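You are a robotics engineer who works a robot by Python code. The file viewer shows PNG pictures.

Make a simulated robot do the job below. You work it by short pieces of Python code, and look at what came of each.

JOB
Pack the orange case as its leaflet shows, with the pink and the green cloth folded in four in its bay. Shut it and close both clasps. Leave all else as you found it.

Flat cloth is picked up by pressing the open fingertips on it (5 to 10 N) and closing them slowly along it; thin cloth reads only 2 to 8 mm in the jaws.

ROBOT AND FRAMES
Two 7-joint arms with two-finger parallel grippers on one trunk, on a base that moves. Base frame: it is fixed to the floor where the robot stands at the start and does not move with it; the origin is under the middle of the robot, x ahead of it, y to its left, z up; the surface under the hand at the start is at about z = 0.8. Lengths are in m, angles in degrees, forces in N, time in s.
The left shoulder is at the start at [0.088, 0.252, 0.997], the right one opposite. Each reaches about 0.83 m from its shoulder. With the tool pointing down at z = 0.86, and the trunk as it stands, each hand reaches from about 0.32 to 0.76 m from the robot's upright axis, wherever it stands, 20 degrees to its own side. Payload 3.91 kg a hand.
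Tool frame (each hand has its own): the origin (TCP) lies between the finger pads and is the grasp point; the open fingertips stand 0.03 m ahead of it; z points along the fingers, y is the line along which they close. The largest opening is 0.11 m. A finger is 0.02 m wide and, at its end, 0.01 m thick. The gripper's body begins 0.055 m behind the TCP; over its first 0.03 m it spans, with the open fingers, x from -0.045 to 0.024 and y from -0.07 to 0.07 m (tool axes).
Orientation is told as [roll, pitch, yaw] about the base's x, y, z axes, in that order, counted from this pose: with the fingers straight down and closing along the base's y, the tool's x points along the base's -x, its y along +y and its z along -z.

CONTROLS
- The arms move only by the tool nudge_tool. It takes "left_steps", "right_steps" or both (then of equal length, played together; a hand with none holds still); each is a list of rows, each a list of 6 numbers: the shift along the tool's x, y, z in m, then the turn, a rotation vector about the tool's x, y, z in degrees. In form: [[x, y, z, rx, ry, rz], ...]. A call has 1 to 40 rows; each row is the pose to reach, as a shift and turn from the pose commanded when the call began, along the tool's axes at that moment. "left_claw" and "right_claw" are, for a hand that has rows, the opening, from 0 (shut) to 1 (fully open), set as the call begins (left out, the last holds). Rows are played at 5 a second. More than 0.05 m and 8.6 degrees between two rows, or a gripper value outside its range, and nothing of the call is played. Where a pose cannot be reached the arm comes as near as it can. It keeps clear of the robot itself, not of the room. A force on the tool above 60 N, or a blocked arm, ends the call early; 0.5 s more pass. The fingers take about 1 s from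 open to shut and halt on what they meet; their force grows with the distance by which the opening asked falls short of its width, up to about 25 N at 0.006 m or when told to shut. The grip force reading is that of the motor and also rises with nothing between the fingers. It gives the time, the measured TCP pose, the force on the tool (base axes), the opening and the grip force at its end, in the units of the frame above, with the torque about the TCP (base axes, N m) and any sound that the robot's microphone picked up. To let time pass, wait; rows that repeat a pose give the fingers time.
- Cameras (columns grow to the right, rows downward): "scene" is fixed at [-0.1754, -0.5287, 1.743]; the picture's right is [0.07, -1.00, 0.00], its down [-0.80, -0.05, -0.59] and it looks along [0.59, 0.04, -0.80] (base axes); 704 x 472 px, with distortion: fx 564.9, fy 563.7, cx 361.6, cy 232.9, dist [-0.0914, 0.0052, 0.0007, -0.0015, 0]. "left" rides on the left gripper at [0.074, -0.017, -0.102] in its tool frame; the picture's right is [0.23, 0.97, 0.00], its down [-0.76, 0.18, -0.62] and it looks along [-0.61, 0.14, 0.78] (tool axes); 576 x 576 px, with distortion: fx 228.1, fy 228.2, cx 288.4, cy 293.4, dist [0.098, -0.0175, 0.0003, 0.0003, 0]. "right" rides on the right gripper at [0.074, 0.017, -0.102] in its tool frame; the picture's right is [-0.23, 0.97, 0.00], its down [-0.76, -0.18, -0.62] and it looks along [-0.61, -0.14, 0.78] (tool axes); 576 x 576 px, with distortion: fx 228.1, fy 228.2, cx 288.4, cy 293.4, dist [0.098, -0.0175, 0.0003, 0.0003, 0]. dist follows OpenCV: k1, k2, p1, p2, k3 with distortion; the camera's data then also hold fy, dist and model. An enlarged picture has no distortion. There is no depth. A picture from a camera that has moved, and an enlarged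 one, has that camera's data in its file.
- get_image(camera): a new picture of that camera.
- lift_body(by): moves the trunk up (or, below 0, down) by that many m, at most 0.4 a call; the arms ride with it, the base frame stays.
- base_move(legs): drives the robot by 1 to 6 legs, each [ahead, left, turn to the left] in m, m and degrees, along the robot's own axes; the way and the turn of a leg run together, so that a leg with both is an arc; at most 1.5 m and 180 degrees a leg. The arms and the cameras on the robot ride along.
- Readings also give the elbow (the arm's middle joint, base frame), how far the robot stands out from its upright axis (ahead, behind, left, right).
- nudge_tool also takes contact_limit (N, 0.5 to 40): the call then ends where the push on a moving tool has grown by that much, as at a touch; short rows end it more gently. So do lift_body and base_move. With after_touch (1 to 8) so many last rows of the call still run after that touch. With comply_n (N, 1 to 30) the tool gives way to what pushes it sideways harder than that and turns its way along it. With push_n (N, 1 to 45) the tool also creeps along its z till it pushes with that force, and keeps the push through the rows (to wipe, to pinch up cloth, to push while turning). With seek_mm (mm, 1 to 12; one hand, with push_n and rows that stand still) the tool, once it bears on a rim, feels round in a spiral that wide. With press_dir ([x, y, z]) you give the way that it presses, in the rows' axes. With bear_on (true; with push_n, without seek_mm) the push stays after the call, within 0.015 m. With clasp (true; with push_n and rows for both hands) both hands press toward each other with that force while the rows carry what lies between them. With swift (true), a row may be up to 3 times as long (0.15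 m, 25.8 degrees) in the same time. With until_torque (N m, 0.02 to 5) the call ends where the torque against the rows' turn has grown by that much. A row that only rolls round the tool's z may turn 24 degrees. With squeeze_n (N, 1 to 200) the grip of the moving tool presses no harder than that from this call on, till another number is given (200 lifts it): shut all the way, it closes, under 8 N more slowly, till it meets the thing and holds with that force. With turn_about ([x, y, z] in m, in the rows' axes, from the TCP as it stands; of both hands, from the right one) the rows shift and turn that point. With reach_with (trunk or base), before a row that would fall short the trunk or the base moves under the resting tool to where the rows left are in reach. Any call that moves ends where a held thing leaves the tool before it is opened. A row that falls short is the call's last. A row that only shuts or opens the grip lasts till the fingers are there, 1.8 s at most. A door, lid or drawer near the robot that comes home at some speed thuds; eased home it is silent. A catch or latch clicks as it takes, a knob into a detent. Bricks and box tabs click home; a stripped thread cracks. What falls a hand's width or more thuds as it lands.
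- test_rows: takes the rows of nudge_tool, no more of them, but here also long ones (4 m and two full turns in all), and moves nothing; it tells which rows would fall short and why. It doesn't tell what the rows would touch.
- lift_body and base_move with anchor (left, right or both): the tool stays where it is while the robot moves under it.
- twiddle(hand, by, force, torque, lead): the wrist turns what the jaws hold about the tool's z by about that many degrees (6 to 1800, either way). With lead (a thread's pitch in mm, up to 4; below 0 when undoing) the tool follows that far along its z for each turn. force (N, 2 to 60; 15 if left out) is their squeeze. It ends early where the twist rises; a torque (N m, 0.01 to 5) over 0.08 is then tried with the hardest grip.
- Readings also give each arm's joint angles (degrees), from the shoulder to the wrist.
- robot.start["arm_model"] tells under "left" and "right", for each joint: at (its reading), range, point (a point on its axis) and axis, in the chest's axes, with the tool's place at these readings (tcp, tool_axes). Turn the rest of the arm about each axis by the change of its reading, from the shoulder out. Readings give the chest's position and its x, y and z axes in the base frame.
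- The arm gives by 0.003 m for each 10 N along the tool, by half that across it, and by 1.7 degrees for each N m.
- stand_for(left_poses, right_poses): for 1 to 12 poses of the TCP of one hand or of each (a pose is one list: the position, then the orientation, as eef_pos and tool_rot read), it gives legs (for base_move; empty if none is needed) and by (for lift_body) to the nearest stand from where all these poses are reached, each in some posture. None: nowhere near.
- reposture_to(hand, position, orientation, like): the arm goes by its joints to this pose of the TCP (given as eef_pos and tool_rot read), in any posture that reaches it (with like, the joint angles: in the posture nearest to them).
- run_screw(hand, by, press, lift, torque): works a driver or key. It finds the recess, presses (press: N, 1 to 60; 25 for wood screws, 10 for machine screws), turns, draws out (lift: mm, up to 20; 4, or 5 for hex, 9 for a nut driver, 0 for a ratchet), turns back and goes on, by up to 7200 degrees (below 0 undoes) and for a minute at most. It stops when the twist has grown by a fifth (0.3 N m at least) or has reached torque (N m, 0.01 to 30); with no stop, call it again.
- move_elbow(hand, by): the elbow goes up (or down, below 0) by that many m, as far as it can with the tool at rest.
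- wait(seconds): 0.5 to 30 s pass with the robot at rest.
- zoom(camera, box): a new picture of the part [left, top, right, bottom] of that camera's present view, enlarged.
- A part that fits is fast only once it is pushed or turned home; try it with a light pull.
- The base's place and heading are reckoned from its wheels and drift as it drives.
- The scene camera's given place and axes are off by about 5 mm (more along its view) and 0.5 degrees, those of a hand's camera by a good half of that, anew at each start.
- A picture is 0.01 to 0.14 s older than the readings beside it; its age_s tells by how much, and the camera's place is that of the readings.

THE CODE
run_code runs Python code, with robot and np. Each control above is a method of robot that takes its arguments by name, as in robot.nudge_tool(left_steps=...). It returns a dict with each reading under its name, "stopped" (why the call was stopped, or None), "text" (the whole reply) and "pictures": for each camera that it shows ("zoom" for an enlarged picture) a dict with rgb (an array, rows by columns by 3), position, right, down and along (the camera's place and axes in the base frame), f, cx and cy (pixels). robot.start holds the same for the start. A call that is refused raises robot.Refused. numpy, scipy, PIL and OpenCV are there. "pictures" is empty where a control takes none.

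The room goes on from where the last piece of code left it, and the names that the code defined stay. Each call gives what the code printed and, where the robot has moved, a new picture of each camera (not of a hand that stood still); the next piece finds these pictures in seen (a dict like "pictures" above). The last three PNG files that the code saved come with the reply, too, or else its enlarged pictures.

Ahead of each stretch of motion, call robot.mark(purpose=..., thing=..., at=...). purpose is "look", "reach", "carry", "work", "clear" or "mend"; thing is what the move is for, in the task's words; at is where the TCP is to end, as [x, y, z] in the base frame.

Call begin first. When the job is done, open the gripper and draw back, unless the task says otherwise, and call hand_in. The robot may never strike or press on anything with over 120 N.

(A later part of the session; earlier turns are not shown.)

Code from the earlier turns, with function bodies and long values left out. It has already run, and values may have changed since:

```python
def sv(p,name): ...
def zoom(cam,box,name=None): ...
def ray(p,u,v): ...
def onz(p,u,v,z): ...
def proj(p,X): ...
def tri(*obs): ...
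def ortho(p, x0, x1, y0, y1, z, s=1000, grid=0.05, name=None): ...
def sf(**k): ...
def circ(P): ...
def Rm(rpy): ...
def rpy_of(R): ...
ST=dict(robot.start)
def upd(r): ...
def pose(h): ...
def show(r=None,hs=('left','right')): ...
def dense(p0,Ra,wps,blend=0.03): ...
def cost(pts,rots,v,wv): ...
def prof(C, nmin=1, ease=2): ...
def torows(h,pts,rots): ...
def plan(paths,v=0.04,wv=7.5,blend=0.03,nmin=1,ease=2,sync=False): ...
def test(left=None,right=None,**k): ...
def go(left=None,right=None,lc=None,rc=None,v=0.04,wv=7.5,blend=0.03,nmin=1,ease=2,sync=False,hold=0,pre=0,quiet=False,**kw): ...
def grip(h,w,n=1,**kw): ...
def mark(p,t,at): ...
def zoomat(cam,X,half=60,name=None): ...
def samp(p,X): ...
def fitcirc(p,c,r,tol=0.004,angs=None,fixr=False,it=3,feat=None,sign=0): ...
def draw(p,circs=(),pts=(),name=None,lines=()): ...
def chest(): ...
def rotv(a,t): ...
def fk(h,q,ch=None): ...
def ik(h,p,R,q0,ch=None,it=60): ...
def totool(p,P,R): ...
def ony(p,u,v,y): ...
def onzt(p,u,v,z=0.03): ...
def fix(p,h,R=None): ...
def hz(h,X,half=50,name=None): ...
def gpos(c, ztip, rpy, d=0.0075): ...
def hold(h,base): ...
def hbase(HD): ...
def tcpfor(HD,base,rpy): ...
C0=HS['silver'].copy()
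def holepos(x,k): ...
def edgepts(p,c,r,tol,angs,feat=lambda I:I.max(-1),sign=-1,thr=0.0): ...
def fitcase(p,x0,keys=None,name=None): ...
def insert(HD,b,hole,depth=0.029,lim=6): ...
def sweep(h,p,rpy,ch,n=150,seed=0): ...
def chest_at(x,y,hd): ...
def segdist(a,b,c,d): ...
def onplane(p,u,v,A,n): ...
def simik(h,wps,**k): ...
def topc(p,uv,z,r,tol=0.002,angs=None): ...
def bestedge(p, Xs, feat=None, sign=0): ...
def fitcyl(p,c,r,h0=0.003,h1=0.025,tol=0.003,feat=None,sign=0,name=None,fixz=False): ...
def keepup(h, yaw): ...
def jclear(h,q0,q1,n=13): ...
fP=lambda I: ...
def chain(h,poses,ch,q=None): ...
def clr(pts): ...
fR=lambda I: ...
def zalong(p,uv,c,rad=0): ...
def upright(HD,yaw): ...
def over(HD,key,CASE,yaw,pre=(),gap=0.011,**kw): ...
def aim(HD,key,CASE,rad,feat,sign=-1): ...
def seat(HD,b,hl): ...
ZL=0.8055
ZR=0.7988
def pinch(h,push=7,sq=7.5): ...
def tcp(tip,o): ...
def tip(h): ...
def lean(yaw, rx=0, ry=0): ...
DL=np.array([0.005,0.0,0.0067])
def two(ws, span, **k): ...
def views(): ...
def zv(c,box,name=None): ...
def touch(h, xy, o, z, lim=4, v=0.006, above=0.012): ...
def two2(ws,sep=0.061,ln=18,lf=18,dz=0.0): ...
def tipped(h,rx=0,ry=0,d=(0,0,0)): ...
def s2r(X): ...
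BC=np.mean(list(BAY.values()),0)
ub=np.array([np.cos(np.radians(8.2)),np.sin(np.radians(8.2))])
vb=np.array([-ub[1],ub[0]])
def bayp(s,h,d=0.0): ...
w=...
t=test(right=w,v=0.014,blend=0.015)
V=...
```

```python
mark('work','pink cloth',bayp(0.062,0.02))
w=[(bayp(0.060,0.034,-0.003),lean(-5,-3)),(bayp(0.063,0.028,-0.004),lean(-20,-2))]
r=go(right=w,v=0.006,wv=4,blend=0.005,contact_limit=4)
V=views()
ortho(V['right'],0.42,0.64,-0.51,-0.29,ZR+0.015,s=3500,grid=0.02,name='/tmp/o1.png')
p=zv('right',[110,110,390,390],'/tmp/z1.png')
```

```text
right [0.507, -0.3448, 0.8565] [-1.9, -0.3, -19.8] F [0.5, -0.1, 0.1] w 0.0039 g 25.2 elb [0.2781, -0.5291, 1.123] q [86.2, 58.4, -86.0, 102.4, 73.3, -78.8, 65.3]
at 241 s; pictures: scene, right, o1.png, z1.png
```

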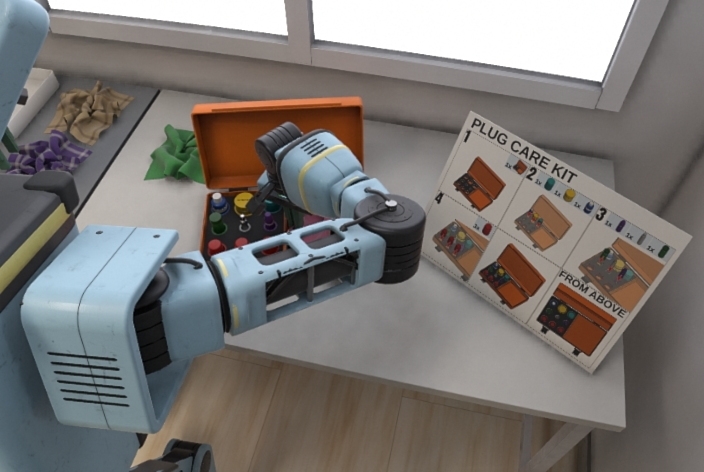

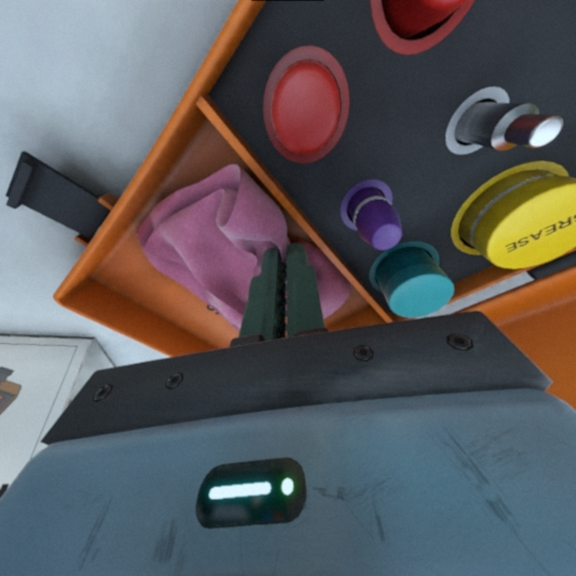

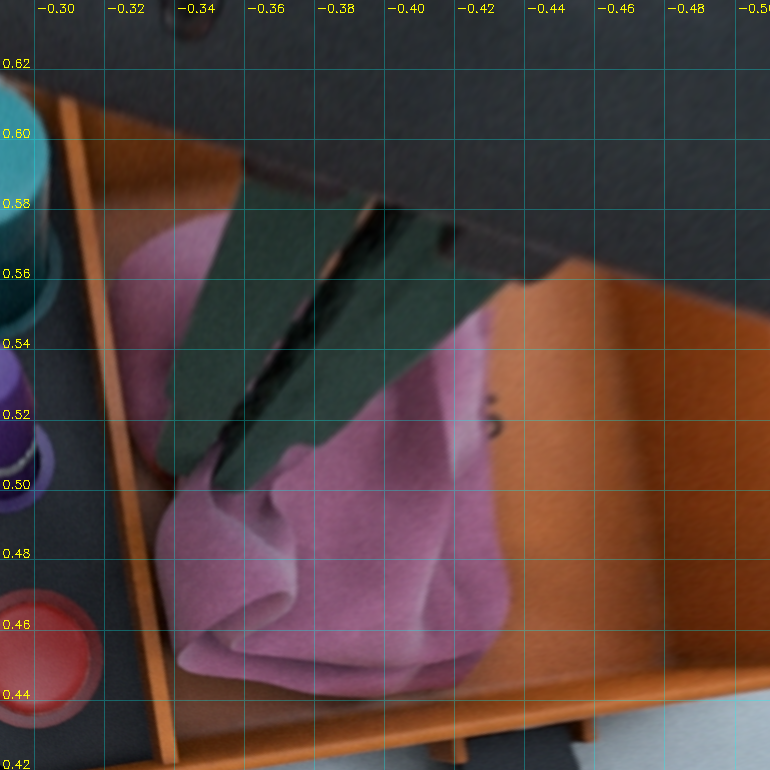

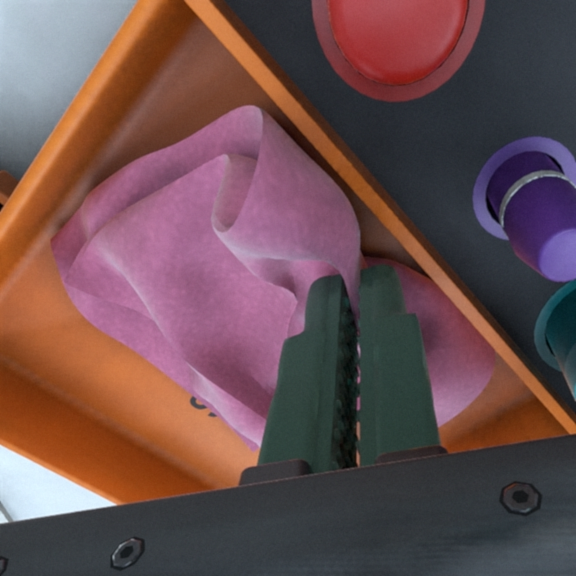

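```python
mark('carry','pink cloth',bayp(0.055,0.018))
r=go(right=[(bayp(0.055,0.019,-0.004),lean(-12,0))],v=0.006,wv=4,ease=1,contact_limit=4)
mark('clear','pink cloth',bayp(0.02,0.16,-0.02))
r=go(right=[(bayp(0.051,0.019,-0.004),lean(-10,0))],v=0.003,nmin=3,ease=1,rc=0.02)
r=go(right=[(bayp(0.049,0.06,-0.004),lean(-8,0)),(bayp(0.06,0.13,-0.015),lean(0,0))],v=0.02)
V=views()
ortho(V['right'],0.42,0.64,-0.51,-0.29,ZR+0.012,s=3500,grid=0.02,name='/tmp/o1.png')
p=hz('right',np.r_[BC[:2],ZR+0.01],110,'/tmp/z1.png')
```

```text
right [0.5079, -0.3525, 0.8488] [-0.4, -0.2, -12.0] F [0.4, 0.5, 0.9] w 0.0039 g 25.1 elb [0.2721, -0.5329, 1.1209] q [85.2, 59.4, -86.0, 101.3, 74.0, -76.1, 55.4]
right [0.5085, -0.3561, 0.8477] [0.2, 0.0, -10.2] F [0.4, 0.2, 0.4] w 0.0198 g 0.1 elb [0.2701, -0.5342, 1.122] q [85.0, 59.8, -85.9, 100.7, 74.6, -75.4, 52.5]
right [0.4968, -0.3503, 0.9586] [0.1, -0.2, 0.0] F [0.5, -0.1, 0.0] w 0.0198 g 0.2 elb [0.26, -0.549, 1.1619] q [95.8, 64.5, -81.6, 110.6, 82.8, -88.0, 45.6]
at 245 s; pictures: scene, right, o1.png, z1.png
```

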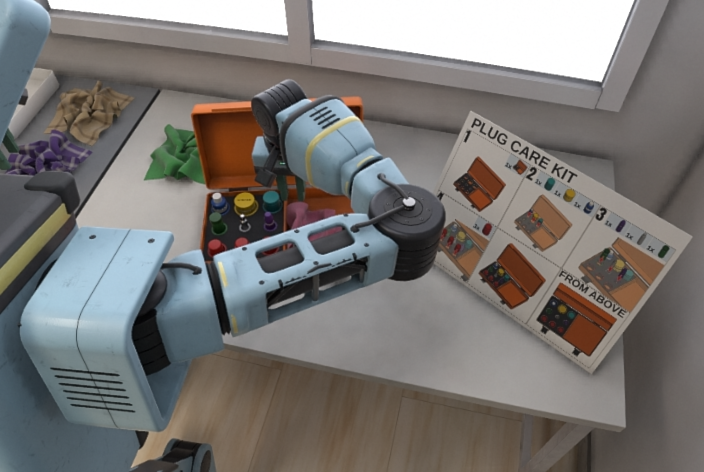

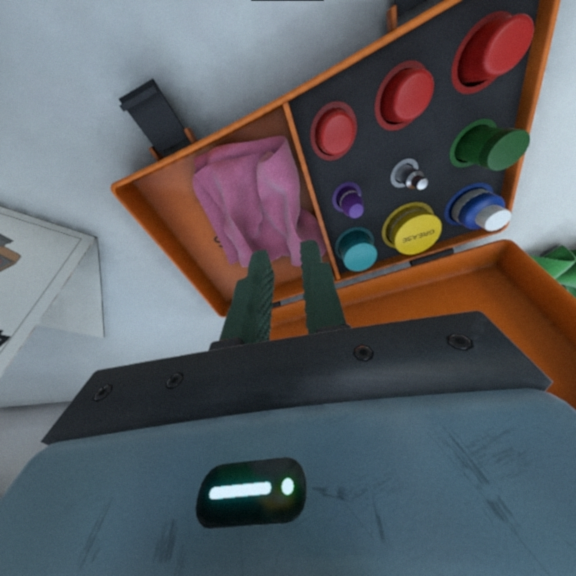

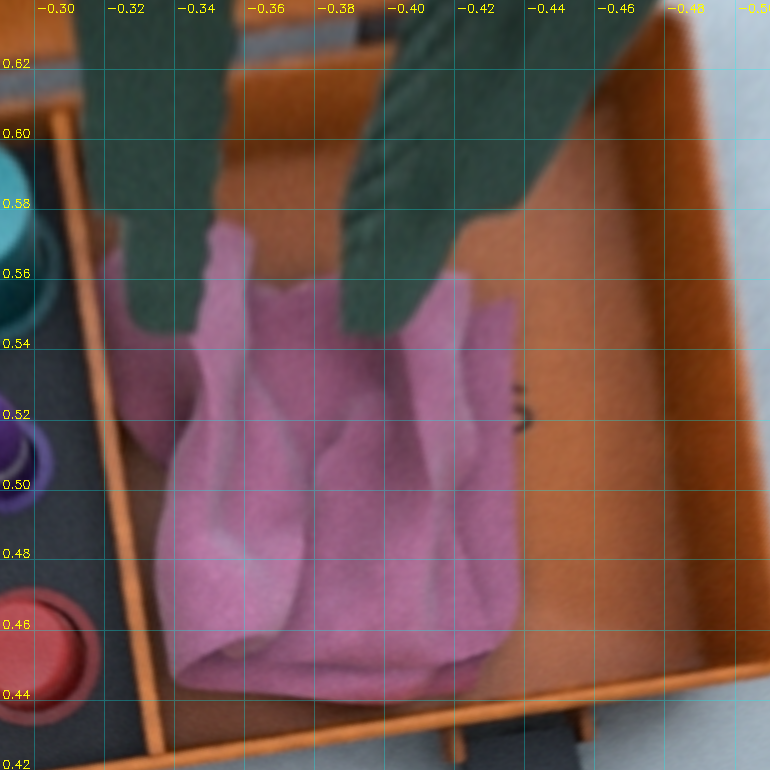

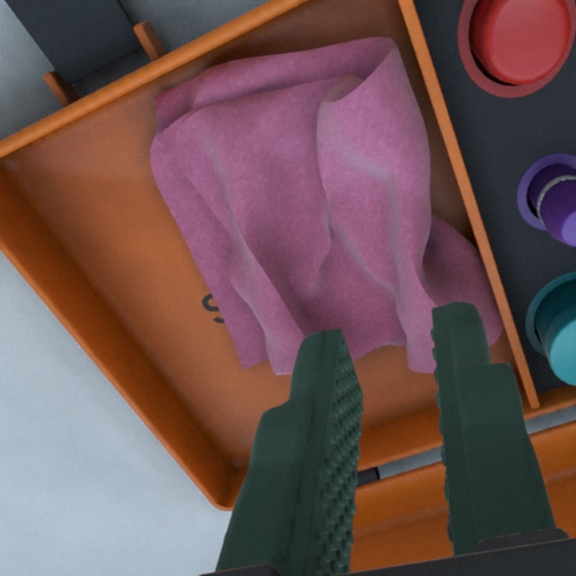

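```python
ps=zoom('scene',[275,180,355,234],'/tmp/z2.png')
pr=hz('right',np.r_[0.51,-0.38,ZR+0.015],75,'/tmp/z1.png')
```

```text
at 245 s; pictures: z2.png, z1.png
```

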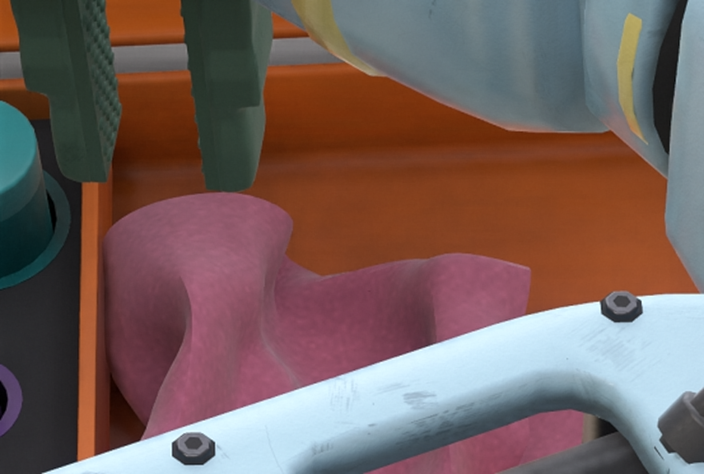

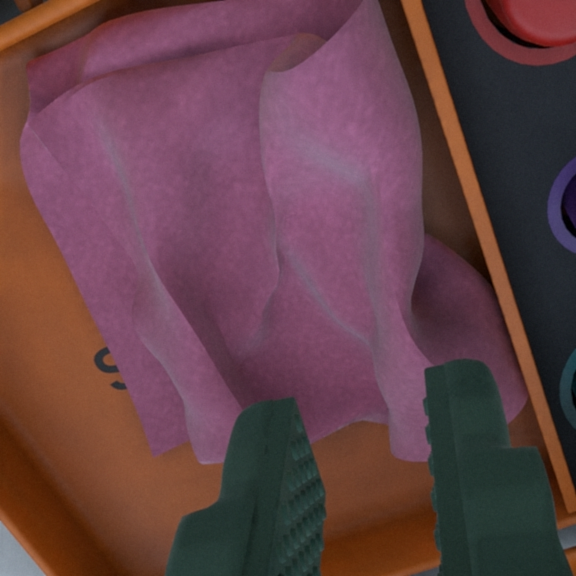

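```python
ps=zoom('scene',[125,110,225,190],'/tmp/z2.png')
ortho(ps,0.58,0.88,-0.2,0.1,0.803,s=2500,grid=0.02,name='/tmp/o1.png')
print(ps['position'],C0)
for u,v in[(137,413)]: print(onz(ps,u,v,0.80))
print(ST.get('left_joints'),[k for k in ST])
```

```text
[-0.1754 -0.5287  1.743 ] [ 0.4958 -0.2482  0.831 ]
[0.635  0.0326 0.8   ]
None ['stopped', 'text', 'clock', 'left_eef_pos', 'left_tool_rot', 'left_ft_force', 'left_wrist_torque', 'left_gripper_width', 'left_grip_force', 'left_joint angles', 'left_elbow', 'right_eef_pos', 'right_tool_rot', 'right_ft_force', 'right_wrist_torque', 'right_gripper_width', 'right_grip_force', 'right_joint angles', 'right_elbow', 'trunk travel left (down, up)', 'robot x, y, heading', 'stands out', 'chest position', 'chest axes', 'pictures', 'arm_model', "right joints allow a turn about the tool's z of", 'left_mean force', 'right_mean force', 'stopped in row 7 (right hand)', 'stopped in row 8 (right hand)', "left joints allow a turn about the tool's z of", 'stopped in row 9 (left hand)', 'stopped in row 9 (right hand)', 'stopped in row 6 (right hand)', 'stopped in row 6 (left hand)']
at 245 s; pictures: z2.png, o1.png
```

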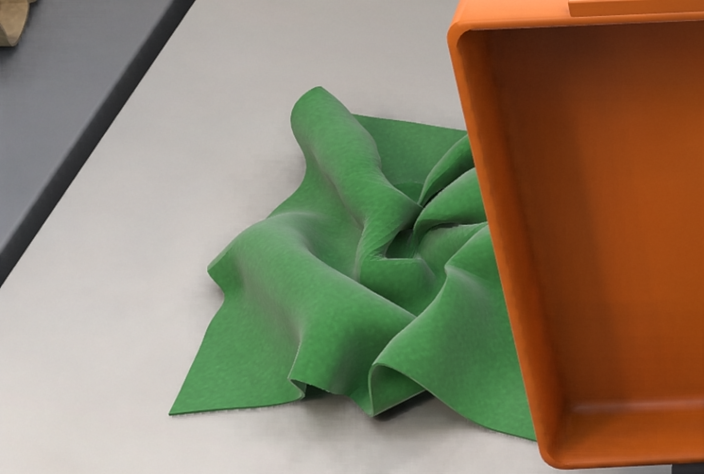

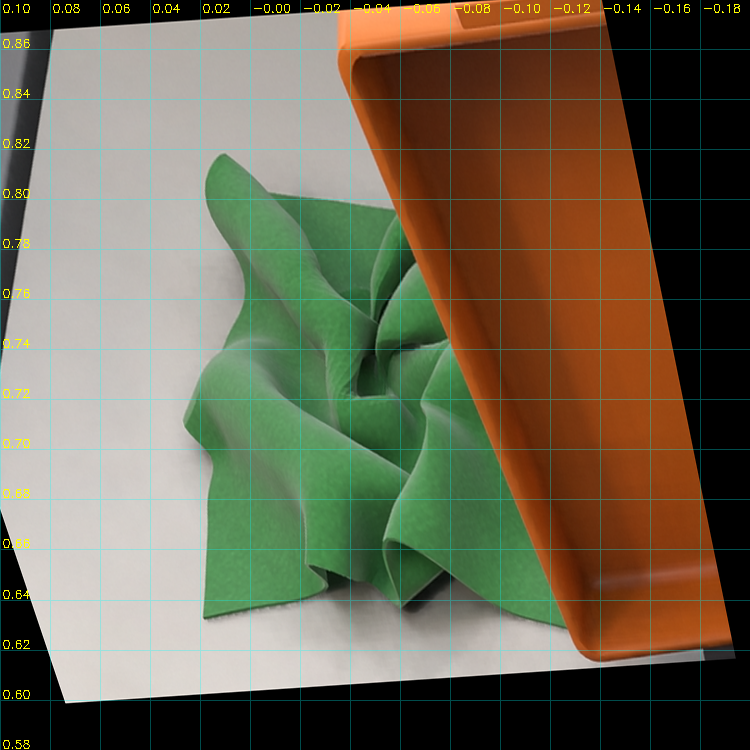

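```python
oG=[0,0,49]
tg=np.array([0.651,0.004,ZR])+DL
w=[([0.61,0.09,ZL+0.03+0.11],[0,0,68]),(np.r_[tg[:2]-[0.004,-0.004],ZL+0.03+0.05],oG)]
t=test(left=w+[(tg+[0,0,0.025],oG)])
if 'fall short' not in t['text']:
    mark('reach','green cloth',tg+[0,0,0.03])
    r=go(left=w,lc=0.03,v=0.035)
    pl=hz('left',tg,110,'/tmp/z1.png')
    ortho(pl,0.58,0.74,-0.08,0.08,ZL+0.001,s=4500,grid=0.01,name='/tmp/o1.png')
```

```text
10 rows: every row is in reach
left [0.6526, 0.0079, 0.8853] [0.0, 0.0, 48.8] F [-0.5, 0.1, 0.9] w 0.0299 g 0.1 elb [0.421, 0.2051, 1.131] q [98.1, -1.3, -92.4, 43.7, -96.6, 80.2, -85.2]
at 248 s; pictures: scene, left, z1.png, o1.png
```

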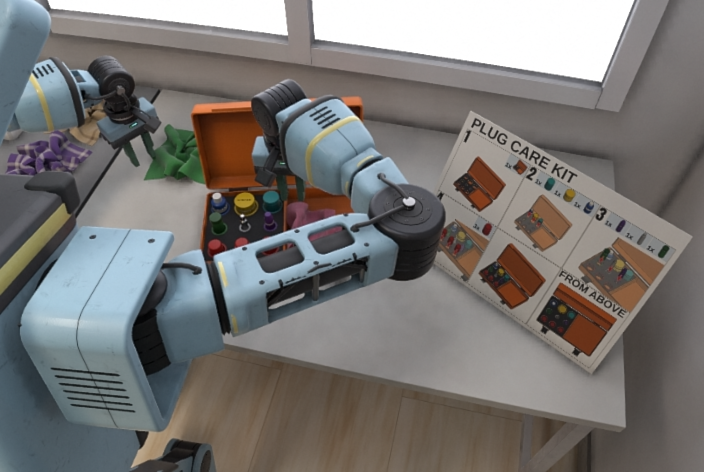

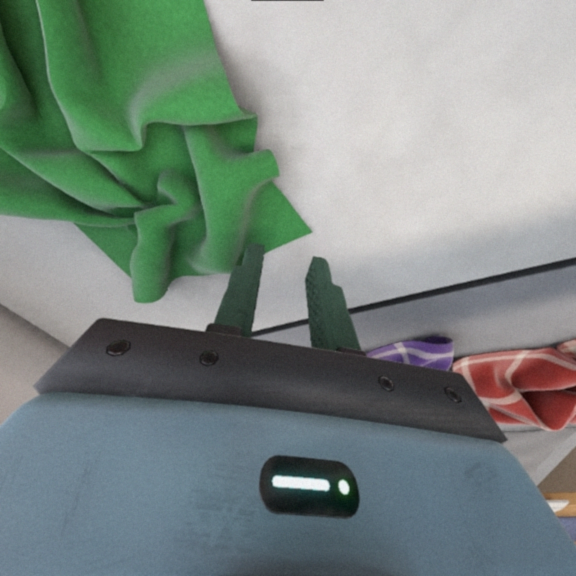

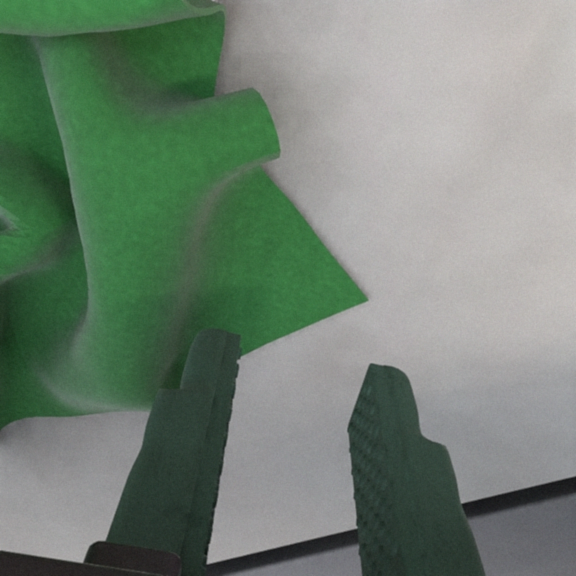

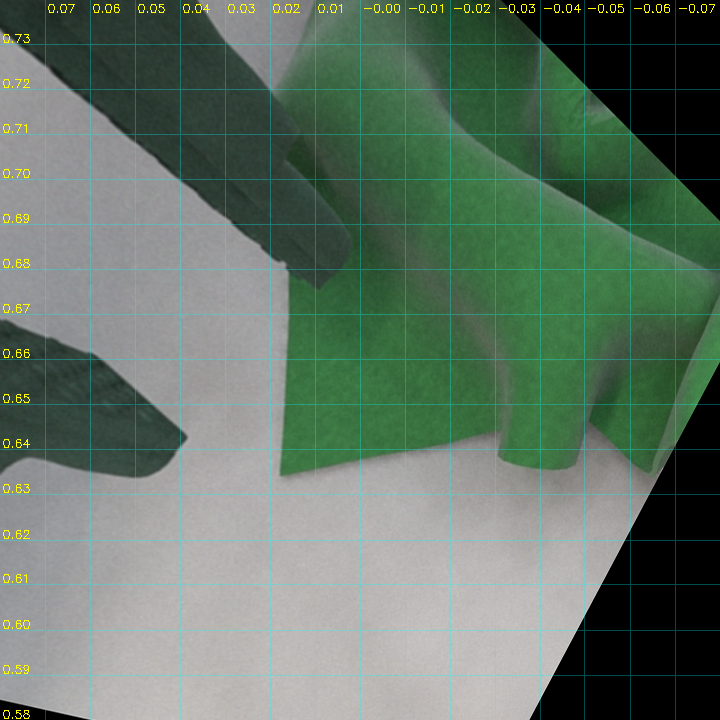

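```python
Cg=np.array([0.634,0.0178]); dg=np.array([0.76,-0.65]); xy=Cg+0.0275*dg
mark('reach','green cloth',np.r_[xy,ZL+0.03])
r=touch('left',xy,oG,ZL)
r=pinch('left')
pl=zv('left',[190,160,390,360],'/tmp/z1.png')
```

```text
STOPPED: stopped in row 5 (left hand): the force on the tool changed by as much as was asked; the commanded pose now lies on the row's line, as far along as the tool got
left [0.6557, -0.0008, 0.8369] [0.3, -0.2, 49.4] F [-0.6, 0.0, 1.3] w 0.0299 g 0.1 elb [0.4071, 0.1629, 1.107] q [93.6, -8.5, -93.4, 29.3, -97.4, 75.9, -91.2]
left [0.6558, -0.0008, 0.8366] [0.2, -0.2, 49.4] F [-1.7, -0.5, 7.4] w 0.0299 g 0.0 elb [0.407, 0.1622, 1.106] q [93.5, -8.7, -93.4, 28.8, -97.4, 75.8, -91.5]
left [0.6561, -0.0007, 0.8368] [-0.1, -0.1, 49.3] F [-0.8, -0.5, 6.9] w 0.0 g 19.5 elb [0.407, 0.1639, 1.1062] q [93.5, -8.3, -93.3, 29.4, -97.4, 75.6, -91.4]
at 254 s; pictures: scene, left, z1.png
```

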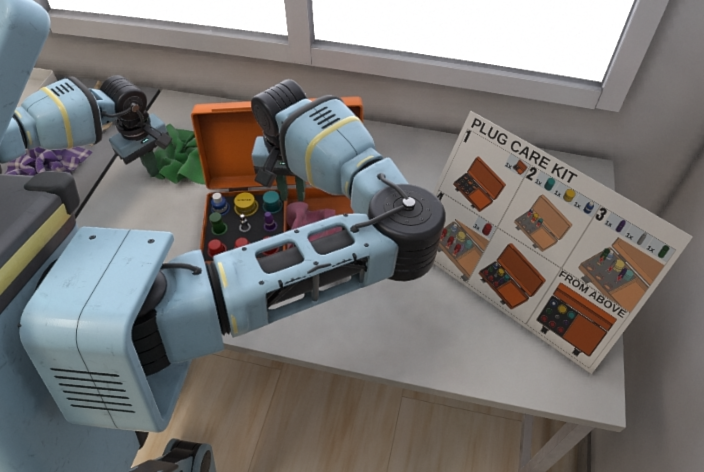

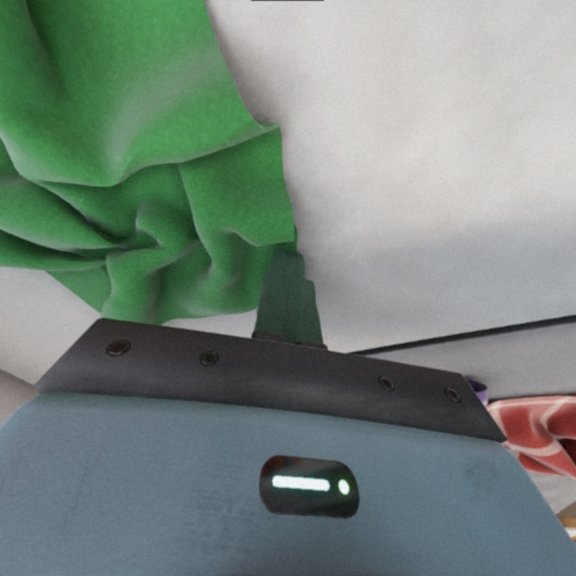

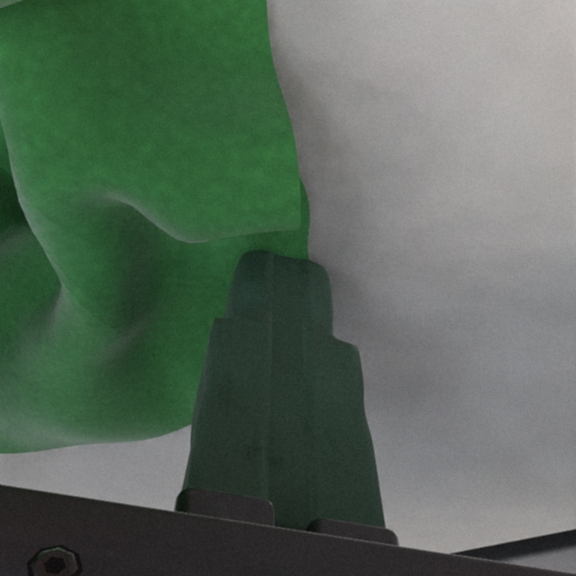

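```python
print(ST['left_wrist_torque'],ST['left_ft_force'])
mark('mend','green cloth',np.r_[xy,ZL+0.055])
r=go(left=[(np.r_[xy,ZL+0.03+0.008],oG)],v=0.008,ease=1,quiet=True)
r=go(left=[(np.r_[xy+0.008*dg,ZL+0.03+0.028],oG)],lc=0.034,v=0.008,nmin=3,ease=1,squeeze_n=200)
print(ST['left_wrist_torque'],ST['left_ft_force'])
pl=hz('left',np.r_[xy+0.01*dg,ZL],110,'/tmp/z1.png')
ortho(pl,0.60,0.76,-0.10,0.06,ZL+0.001,s=4500,grid=0.01,name='/tmp/o1.png')
```

```text
[-0.01, -0.08, -0.01] [-0.8, -0.5, 6.9]
left [0.6613, -0.0044, 0.864] [0.4, 0.2, 48.8] F [-0.8, -0.3, 0.1] w 0.0341 g 0.0 elb [0.41, 0.1601, 1.121] q [96.0, -9.1, -92.4, 28.6, -96.2, 78.4, -92.5]
[0.04, -0.11, -0.01] [-0.8, -0.3, 0.1]
at 256 s; pictures: scene, left, z1.png, o1.png
```

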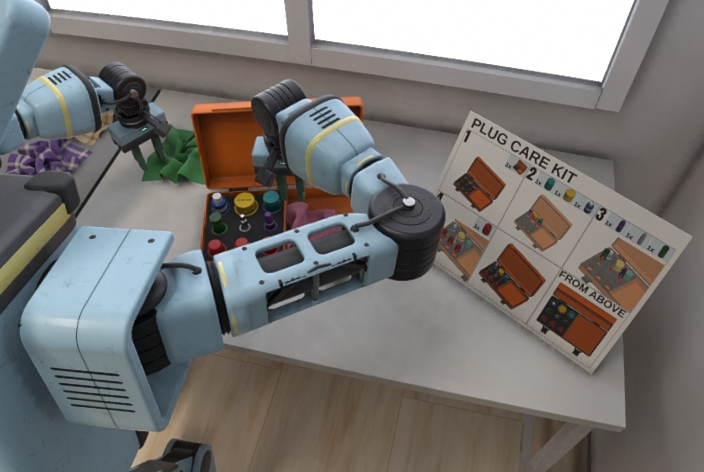

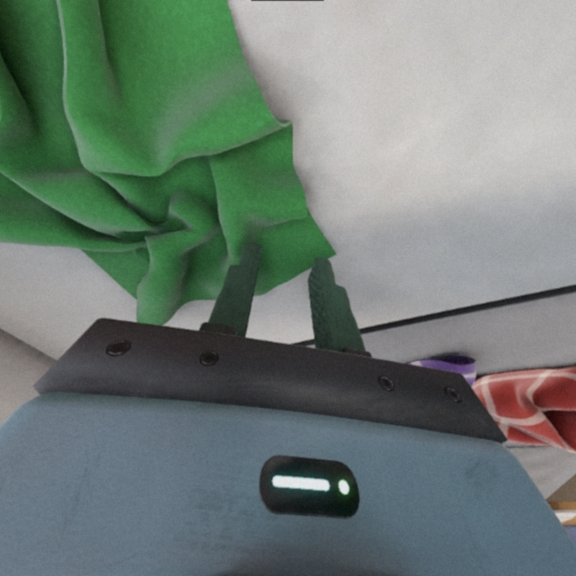

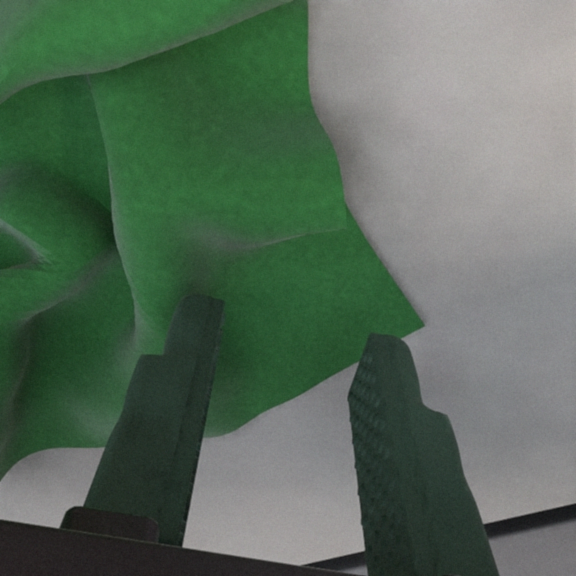

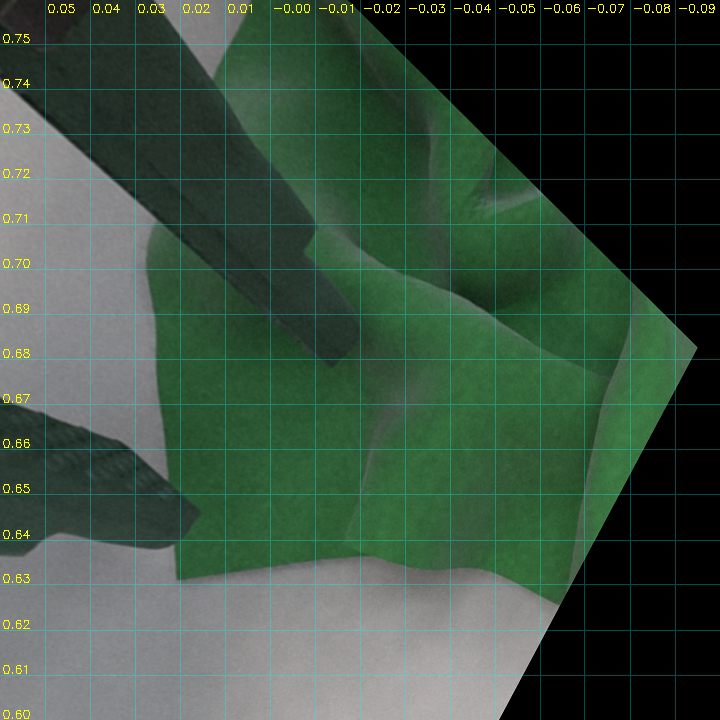

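```python
Cg=np.array([0.631,0.0207]); oG=[0,0,55]; dg=np.array([np.sin(np.radians(55)),-np.cos(np.radians(55))]); xy=Cg+0.032*dg
T0=np.array(ST['left_wrist_torque']);F0=np.array(ST['left_ft_force'])
def cop(h,F0,T0):
    F=np.array(ST[h+'_ft_force'])-F0; T=np.array(ST[h+'_wrist_torque'])-T0; R=pose(h)[1]
    r=np.array([(-0.03*F[0]-T[1])/F[2],(T[0]-0.03*F[1])/F[2],0]); print('dF',F,'dT',T,'cop tool x,y',(R.T@r)[:2].round(4)); return R.T@r
mark('mend','green cloth',np.r_[xy,ZL+0.03])
r=go(left=[(np.r_[xy,ZL+0.03+0.012],oG),(np.r_[xy,ZL+0.03-0.008],oG)],lc=0.037,v=0.006,blend=0.005,ease=1,contact_limit=4)
r=upd(robot.nudge_tool(left_steps=[[0.]*6]*2,push_n=7)); show(r,['left'])
cop('left',F0,T0)
pl=zv('left',[190,160,390,360],'/tmp/z1.png')
```

```text
STOPPED: stopped in row 7 (left hand): the force on the tool changed by as much as was asked; the commanded pose now lies on the row's line, as far along as the tool got
left [0.6567, 0.0009, 0.8371] [0.1, -0.1, 54.6] F [-0.5, -0.3, 1.2] w 0.0369 g 0.1 elb [0.4071, 0.1639, 1.107] q [93.6, -8.4, -93.2, 28.9, -97.3, 75.8, -86.5]
left [0.6569, 0.001, 0.8367] [0.1, -0.1, 54.6] F [-1.3, -0.2, 6.9] w 0.0369 g 0.1 elb [0.407, 0.1619, 1.106] q [93.5, -8.7, -93.2, 28.2, -97.2, 75.7, -86.9]
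dF [-0.5  0.1  6.8] dT [0.02 0.12 0.01] cop tool x,y [0.0069 0.014 ]
at 259 s; pictures: scene, left, z1.png
```

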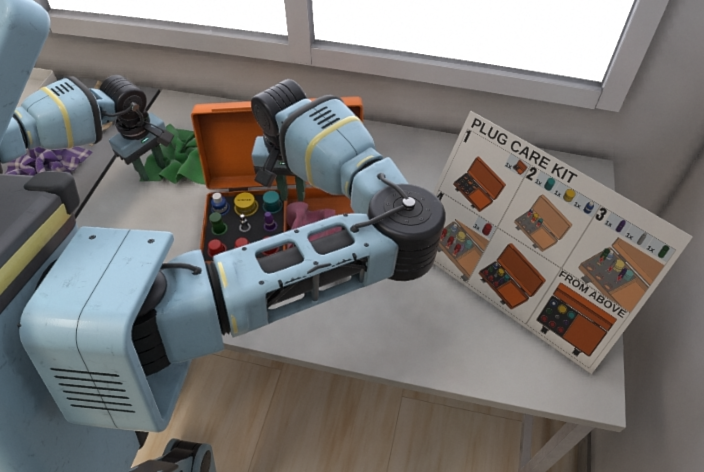

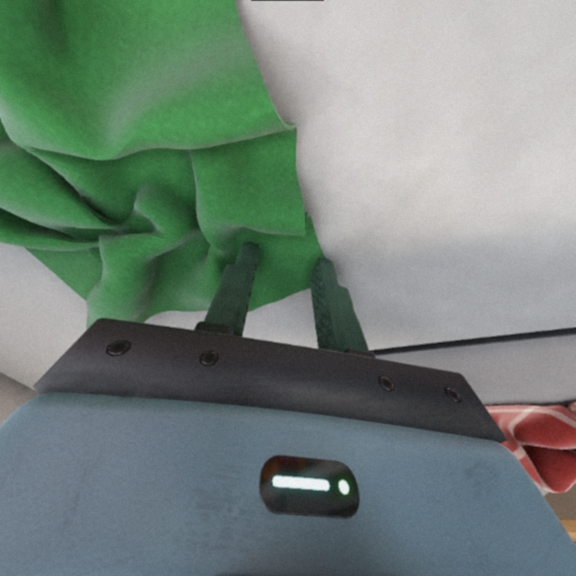

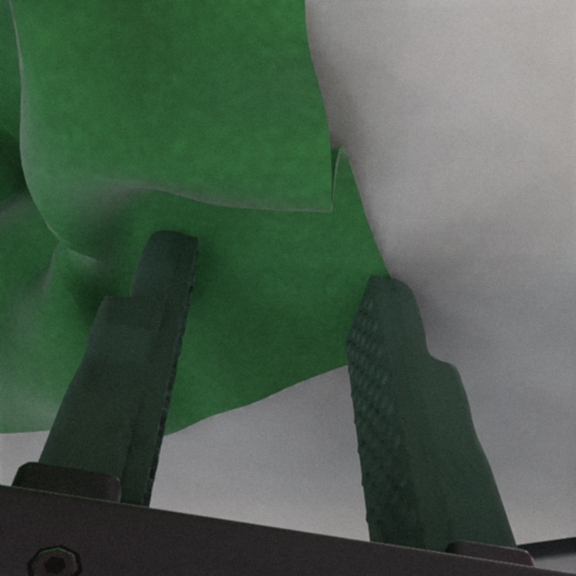

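```python
r=upd(robot.nudge_tool(left_steps=[[0,0,0,-0.7,0.6,0]]*2,push_n=8,turn_about=[0,0,0.03])); show(r,['left'])
c=cop('left',F0,T0)
if abs(c[1])<0.011:
    r=upd(robot.nudge_tool(left_steps=[[0.]*6]*4,left_claw=0.0,push_n=8,squeeze_n=7.5)); show(r,['left']); cop('left',F0,T0)
pl=zv('left',[190,160,390,360],'/tmp/z1.png')
```

```text
left [0.6572, 0.0009, 0.8367] [0.4, 0.2, 55.1] F [-1.5, 0.7, 7.8] w 0.0369 g 0.0 elb [0.4049, 0.157, 1.1062] q [93.4, -9.7, -92.9, 26.1, -96.9, 76.0, -87.7]
dF [-0.7  1.   7.7] dT [-0.04  0.05 -0.01] cop tool x,y [ 0.0096 -0.0021]
left [0.6582, 0.0013, 0.8366] [0.3, 0.2, 54.9] F [-0.6, 0.5, 7.3] w 0.0021 g 7.6 elb [0.4061, 0.1581, 1.107] q [93.5, -9.5, -92.9, 26.4, -96.9, 75.9, -87.7]
dF [0.2 0.8 7.2] dT [-0.02 -0.02  0.  ] cop tool x,y [ 0.0039 -0.0051]
at 263 s; pictures: scene, left, z1.png
```

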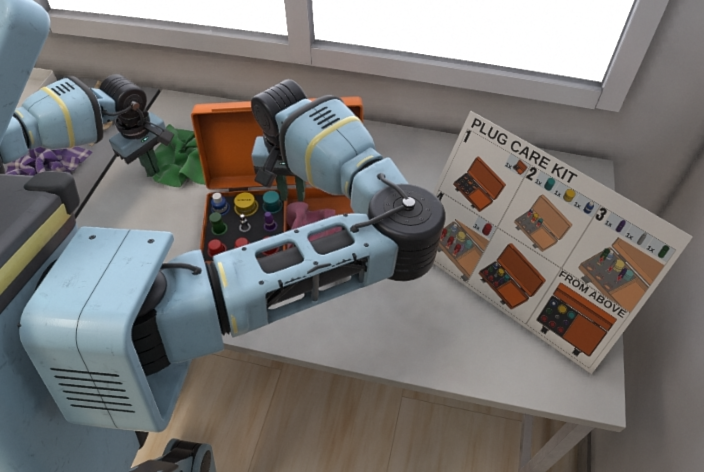

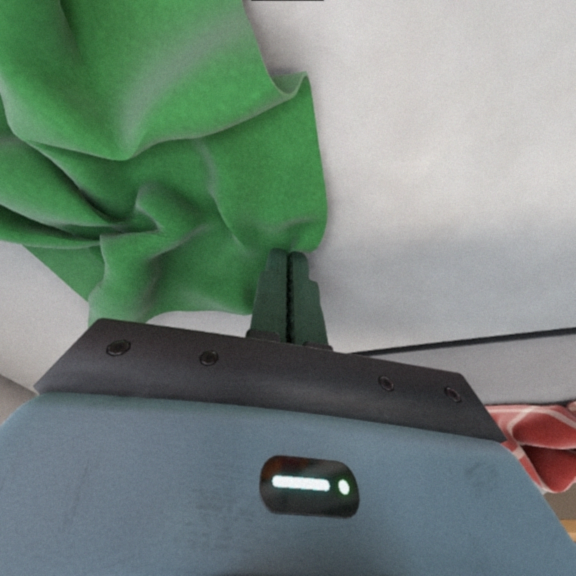

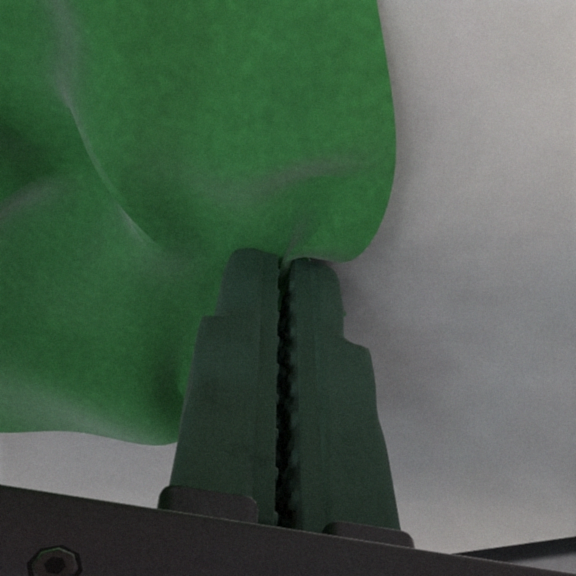

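```python
def lp(x,y,h): return np.array([x,y,ZR+0.03+h])+DL
def rp(x,y,h): return np.array([x,y,ZR+0.03+h])
w=[(lp(0.645,0.012,0.04),[0,0,55]),(lp(0.55,0.08,0.075),[0,0,60]),(lp(0.43,0.105,0.075),[0,0,70])]
t=test(left=w,v=0.025)
if 'fall short' not in t['text']:
    mark('work','green cloth',w[-1][0])
    r=go(left=w,v=0.025,lc=0,squeeze_n=200)
    V=views()
    ps=zoom('scene',[70,110,230,250],'/tmp/z2.png')
    ortho(ps,0.38,0.84,-0.22,0.2,0.803,s=1700,grid=0.05,name='/tmp/o1.png')
    ortho(V['left'],0.38,0.84,-0.22,0.2,ZR,s=1700,grid=0.05,name='/tmp/o2.png')
```

```text
14 rows: every row is in reach
left [0.4344, 0.1053, 0.9082] [0.2, 0.1, 70.0] F [-0.3, 0.5, 0.2] w 0.0018 g 25.3 elb [0.3799, 0.407, 1.1329] q [97.2, 34.7, -94.4, 118.5, -104.4, 84.8, -25.0]
at 266 s; pictures: scene, left, z2.png, o1.png, o2.png
```

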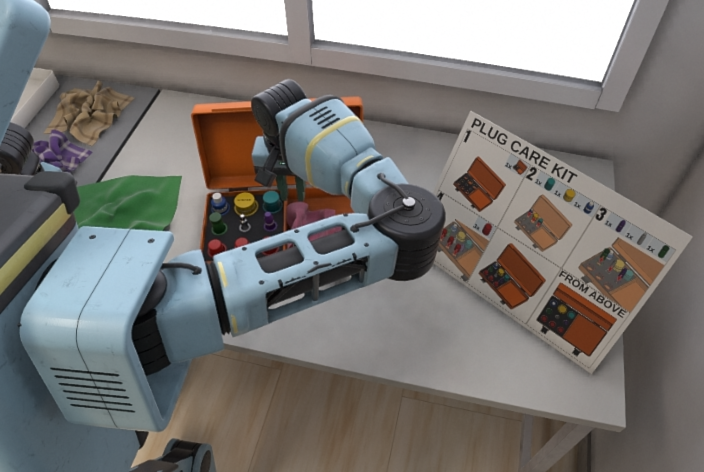

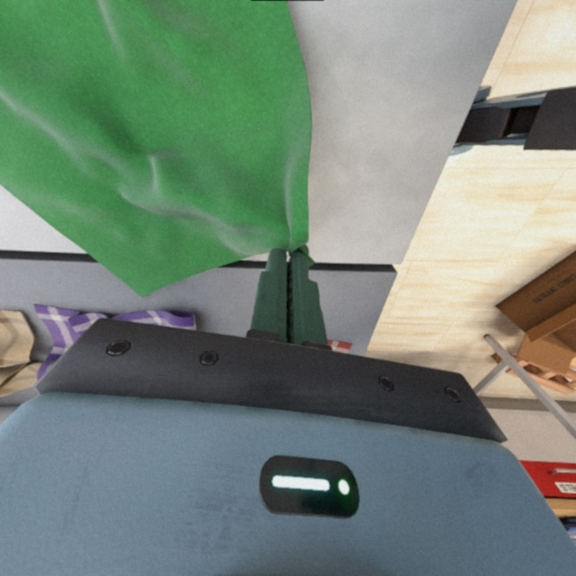

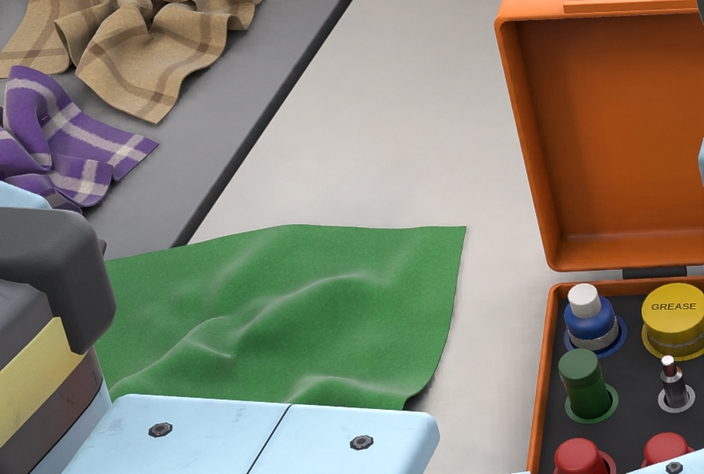

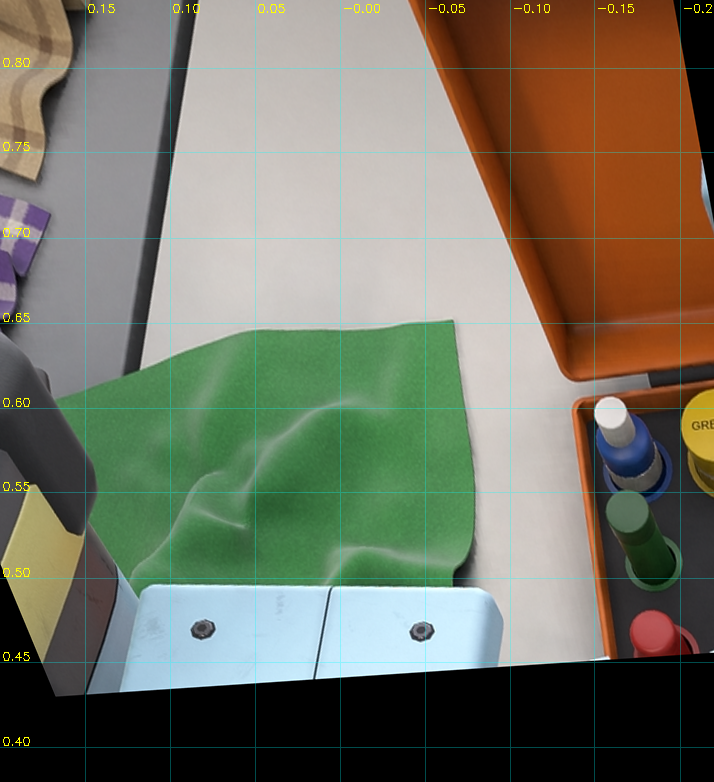

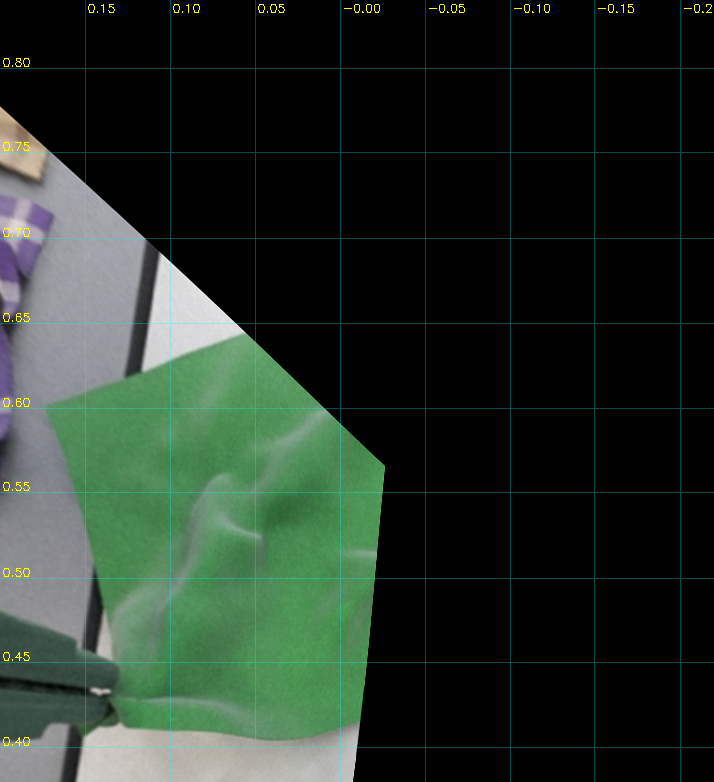

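```python
oLg=lean(47,rx=-22)
wl=[(tcp([0.43+DL[0],0.10,ZL+0.055],oLg),oLg)]
wr=[(rp(0.47,-0.22,0.135),[0,0,-22]),(rp(0.445,-0.085,0.085),[0,0,-45])]
t=test(left=wl,right=wr)
if 'fall short' not in t['text']:
    mark('reach','green cloth',rp(0.44,-0.07,0))
    r=go(left=wl,right=wr,rc=0.035,v=0.035,squeeze_n=200)
    V=views()
    ortho(V['right'],0.34,0.70,-0.2,0.2,ZR,s=2000,grid=0.05,name='/tmp/o1.png')
    pr=hz('right',[0.44,-0.075,ZR],120,'/tmp/z1.png')
    ortho(pr,0.37,0.53,-0.15,0.01,ZR+0.001,s=4500,grid=0.01,name='/tmp/o2.png')
```

```text
9 rows: every row is in reach
left [0.4355, 0.1108, 0.888] [-15.4, 16.3, 44.7] F [-0.5, 0.7, 0.4] w 0.0018 g 25.1 elb [0.329, 0.4682, 1.117] q [90.7, 47.6, -93.1, 120.3, -102.8, 60.6, -60.7]
right [0.4446, -0.0852, 0.9131] [0.0, 0.0, -45.0] F [0.2, 0.0, 0.4] w 0.0348 g 0.0 elb [0.3871, -0.3878, 1.0981] q [90.3, 27.3, -85.5, 113.1, 72.4, -92.6, 129.5]
at 268 s; pictures: scene, right, left, o1.png, z1.png, o2.png
```

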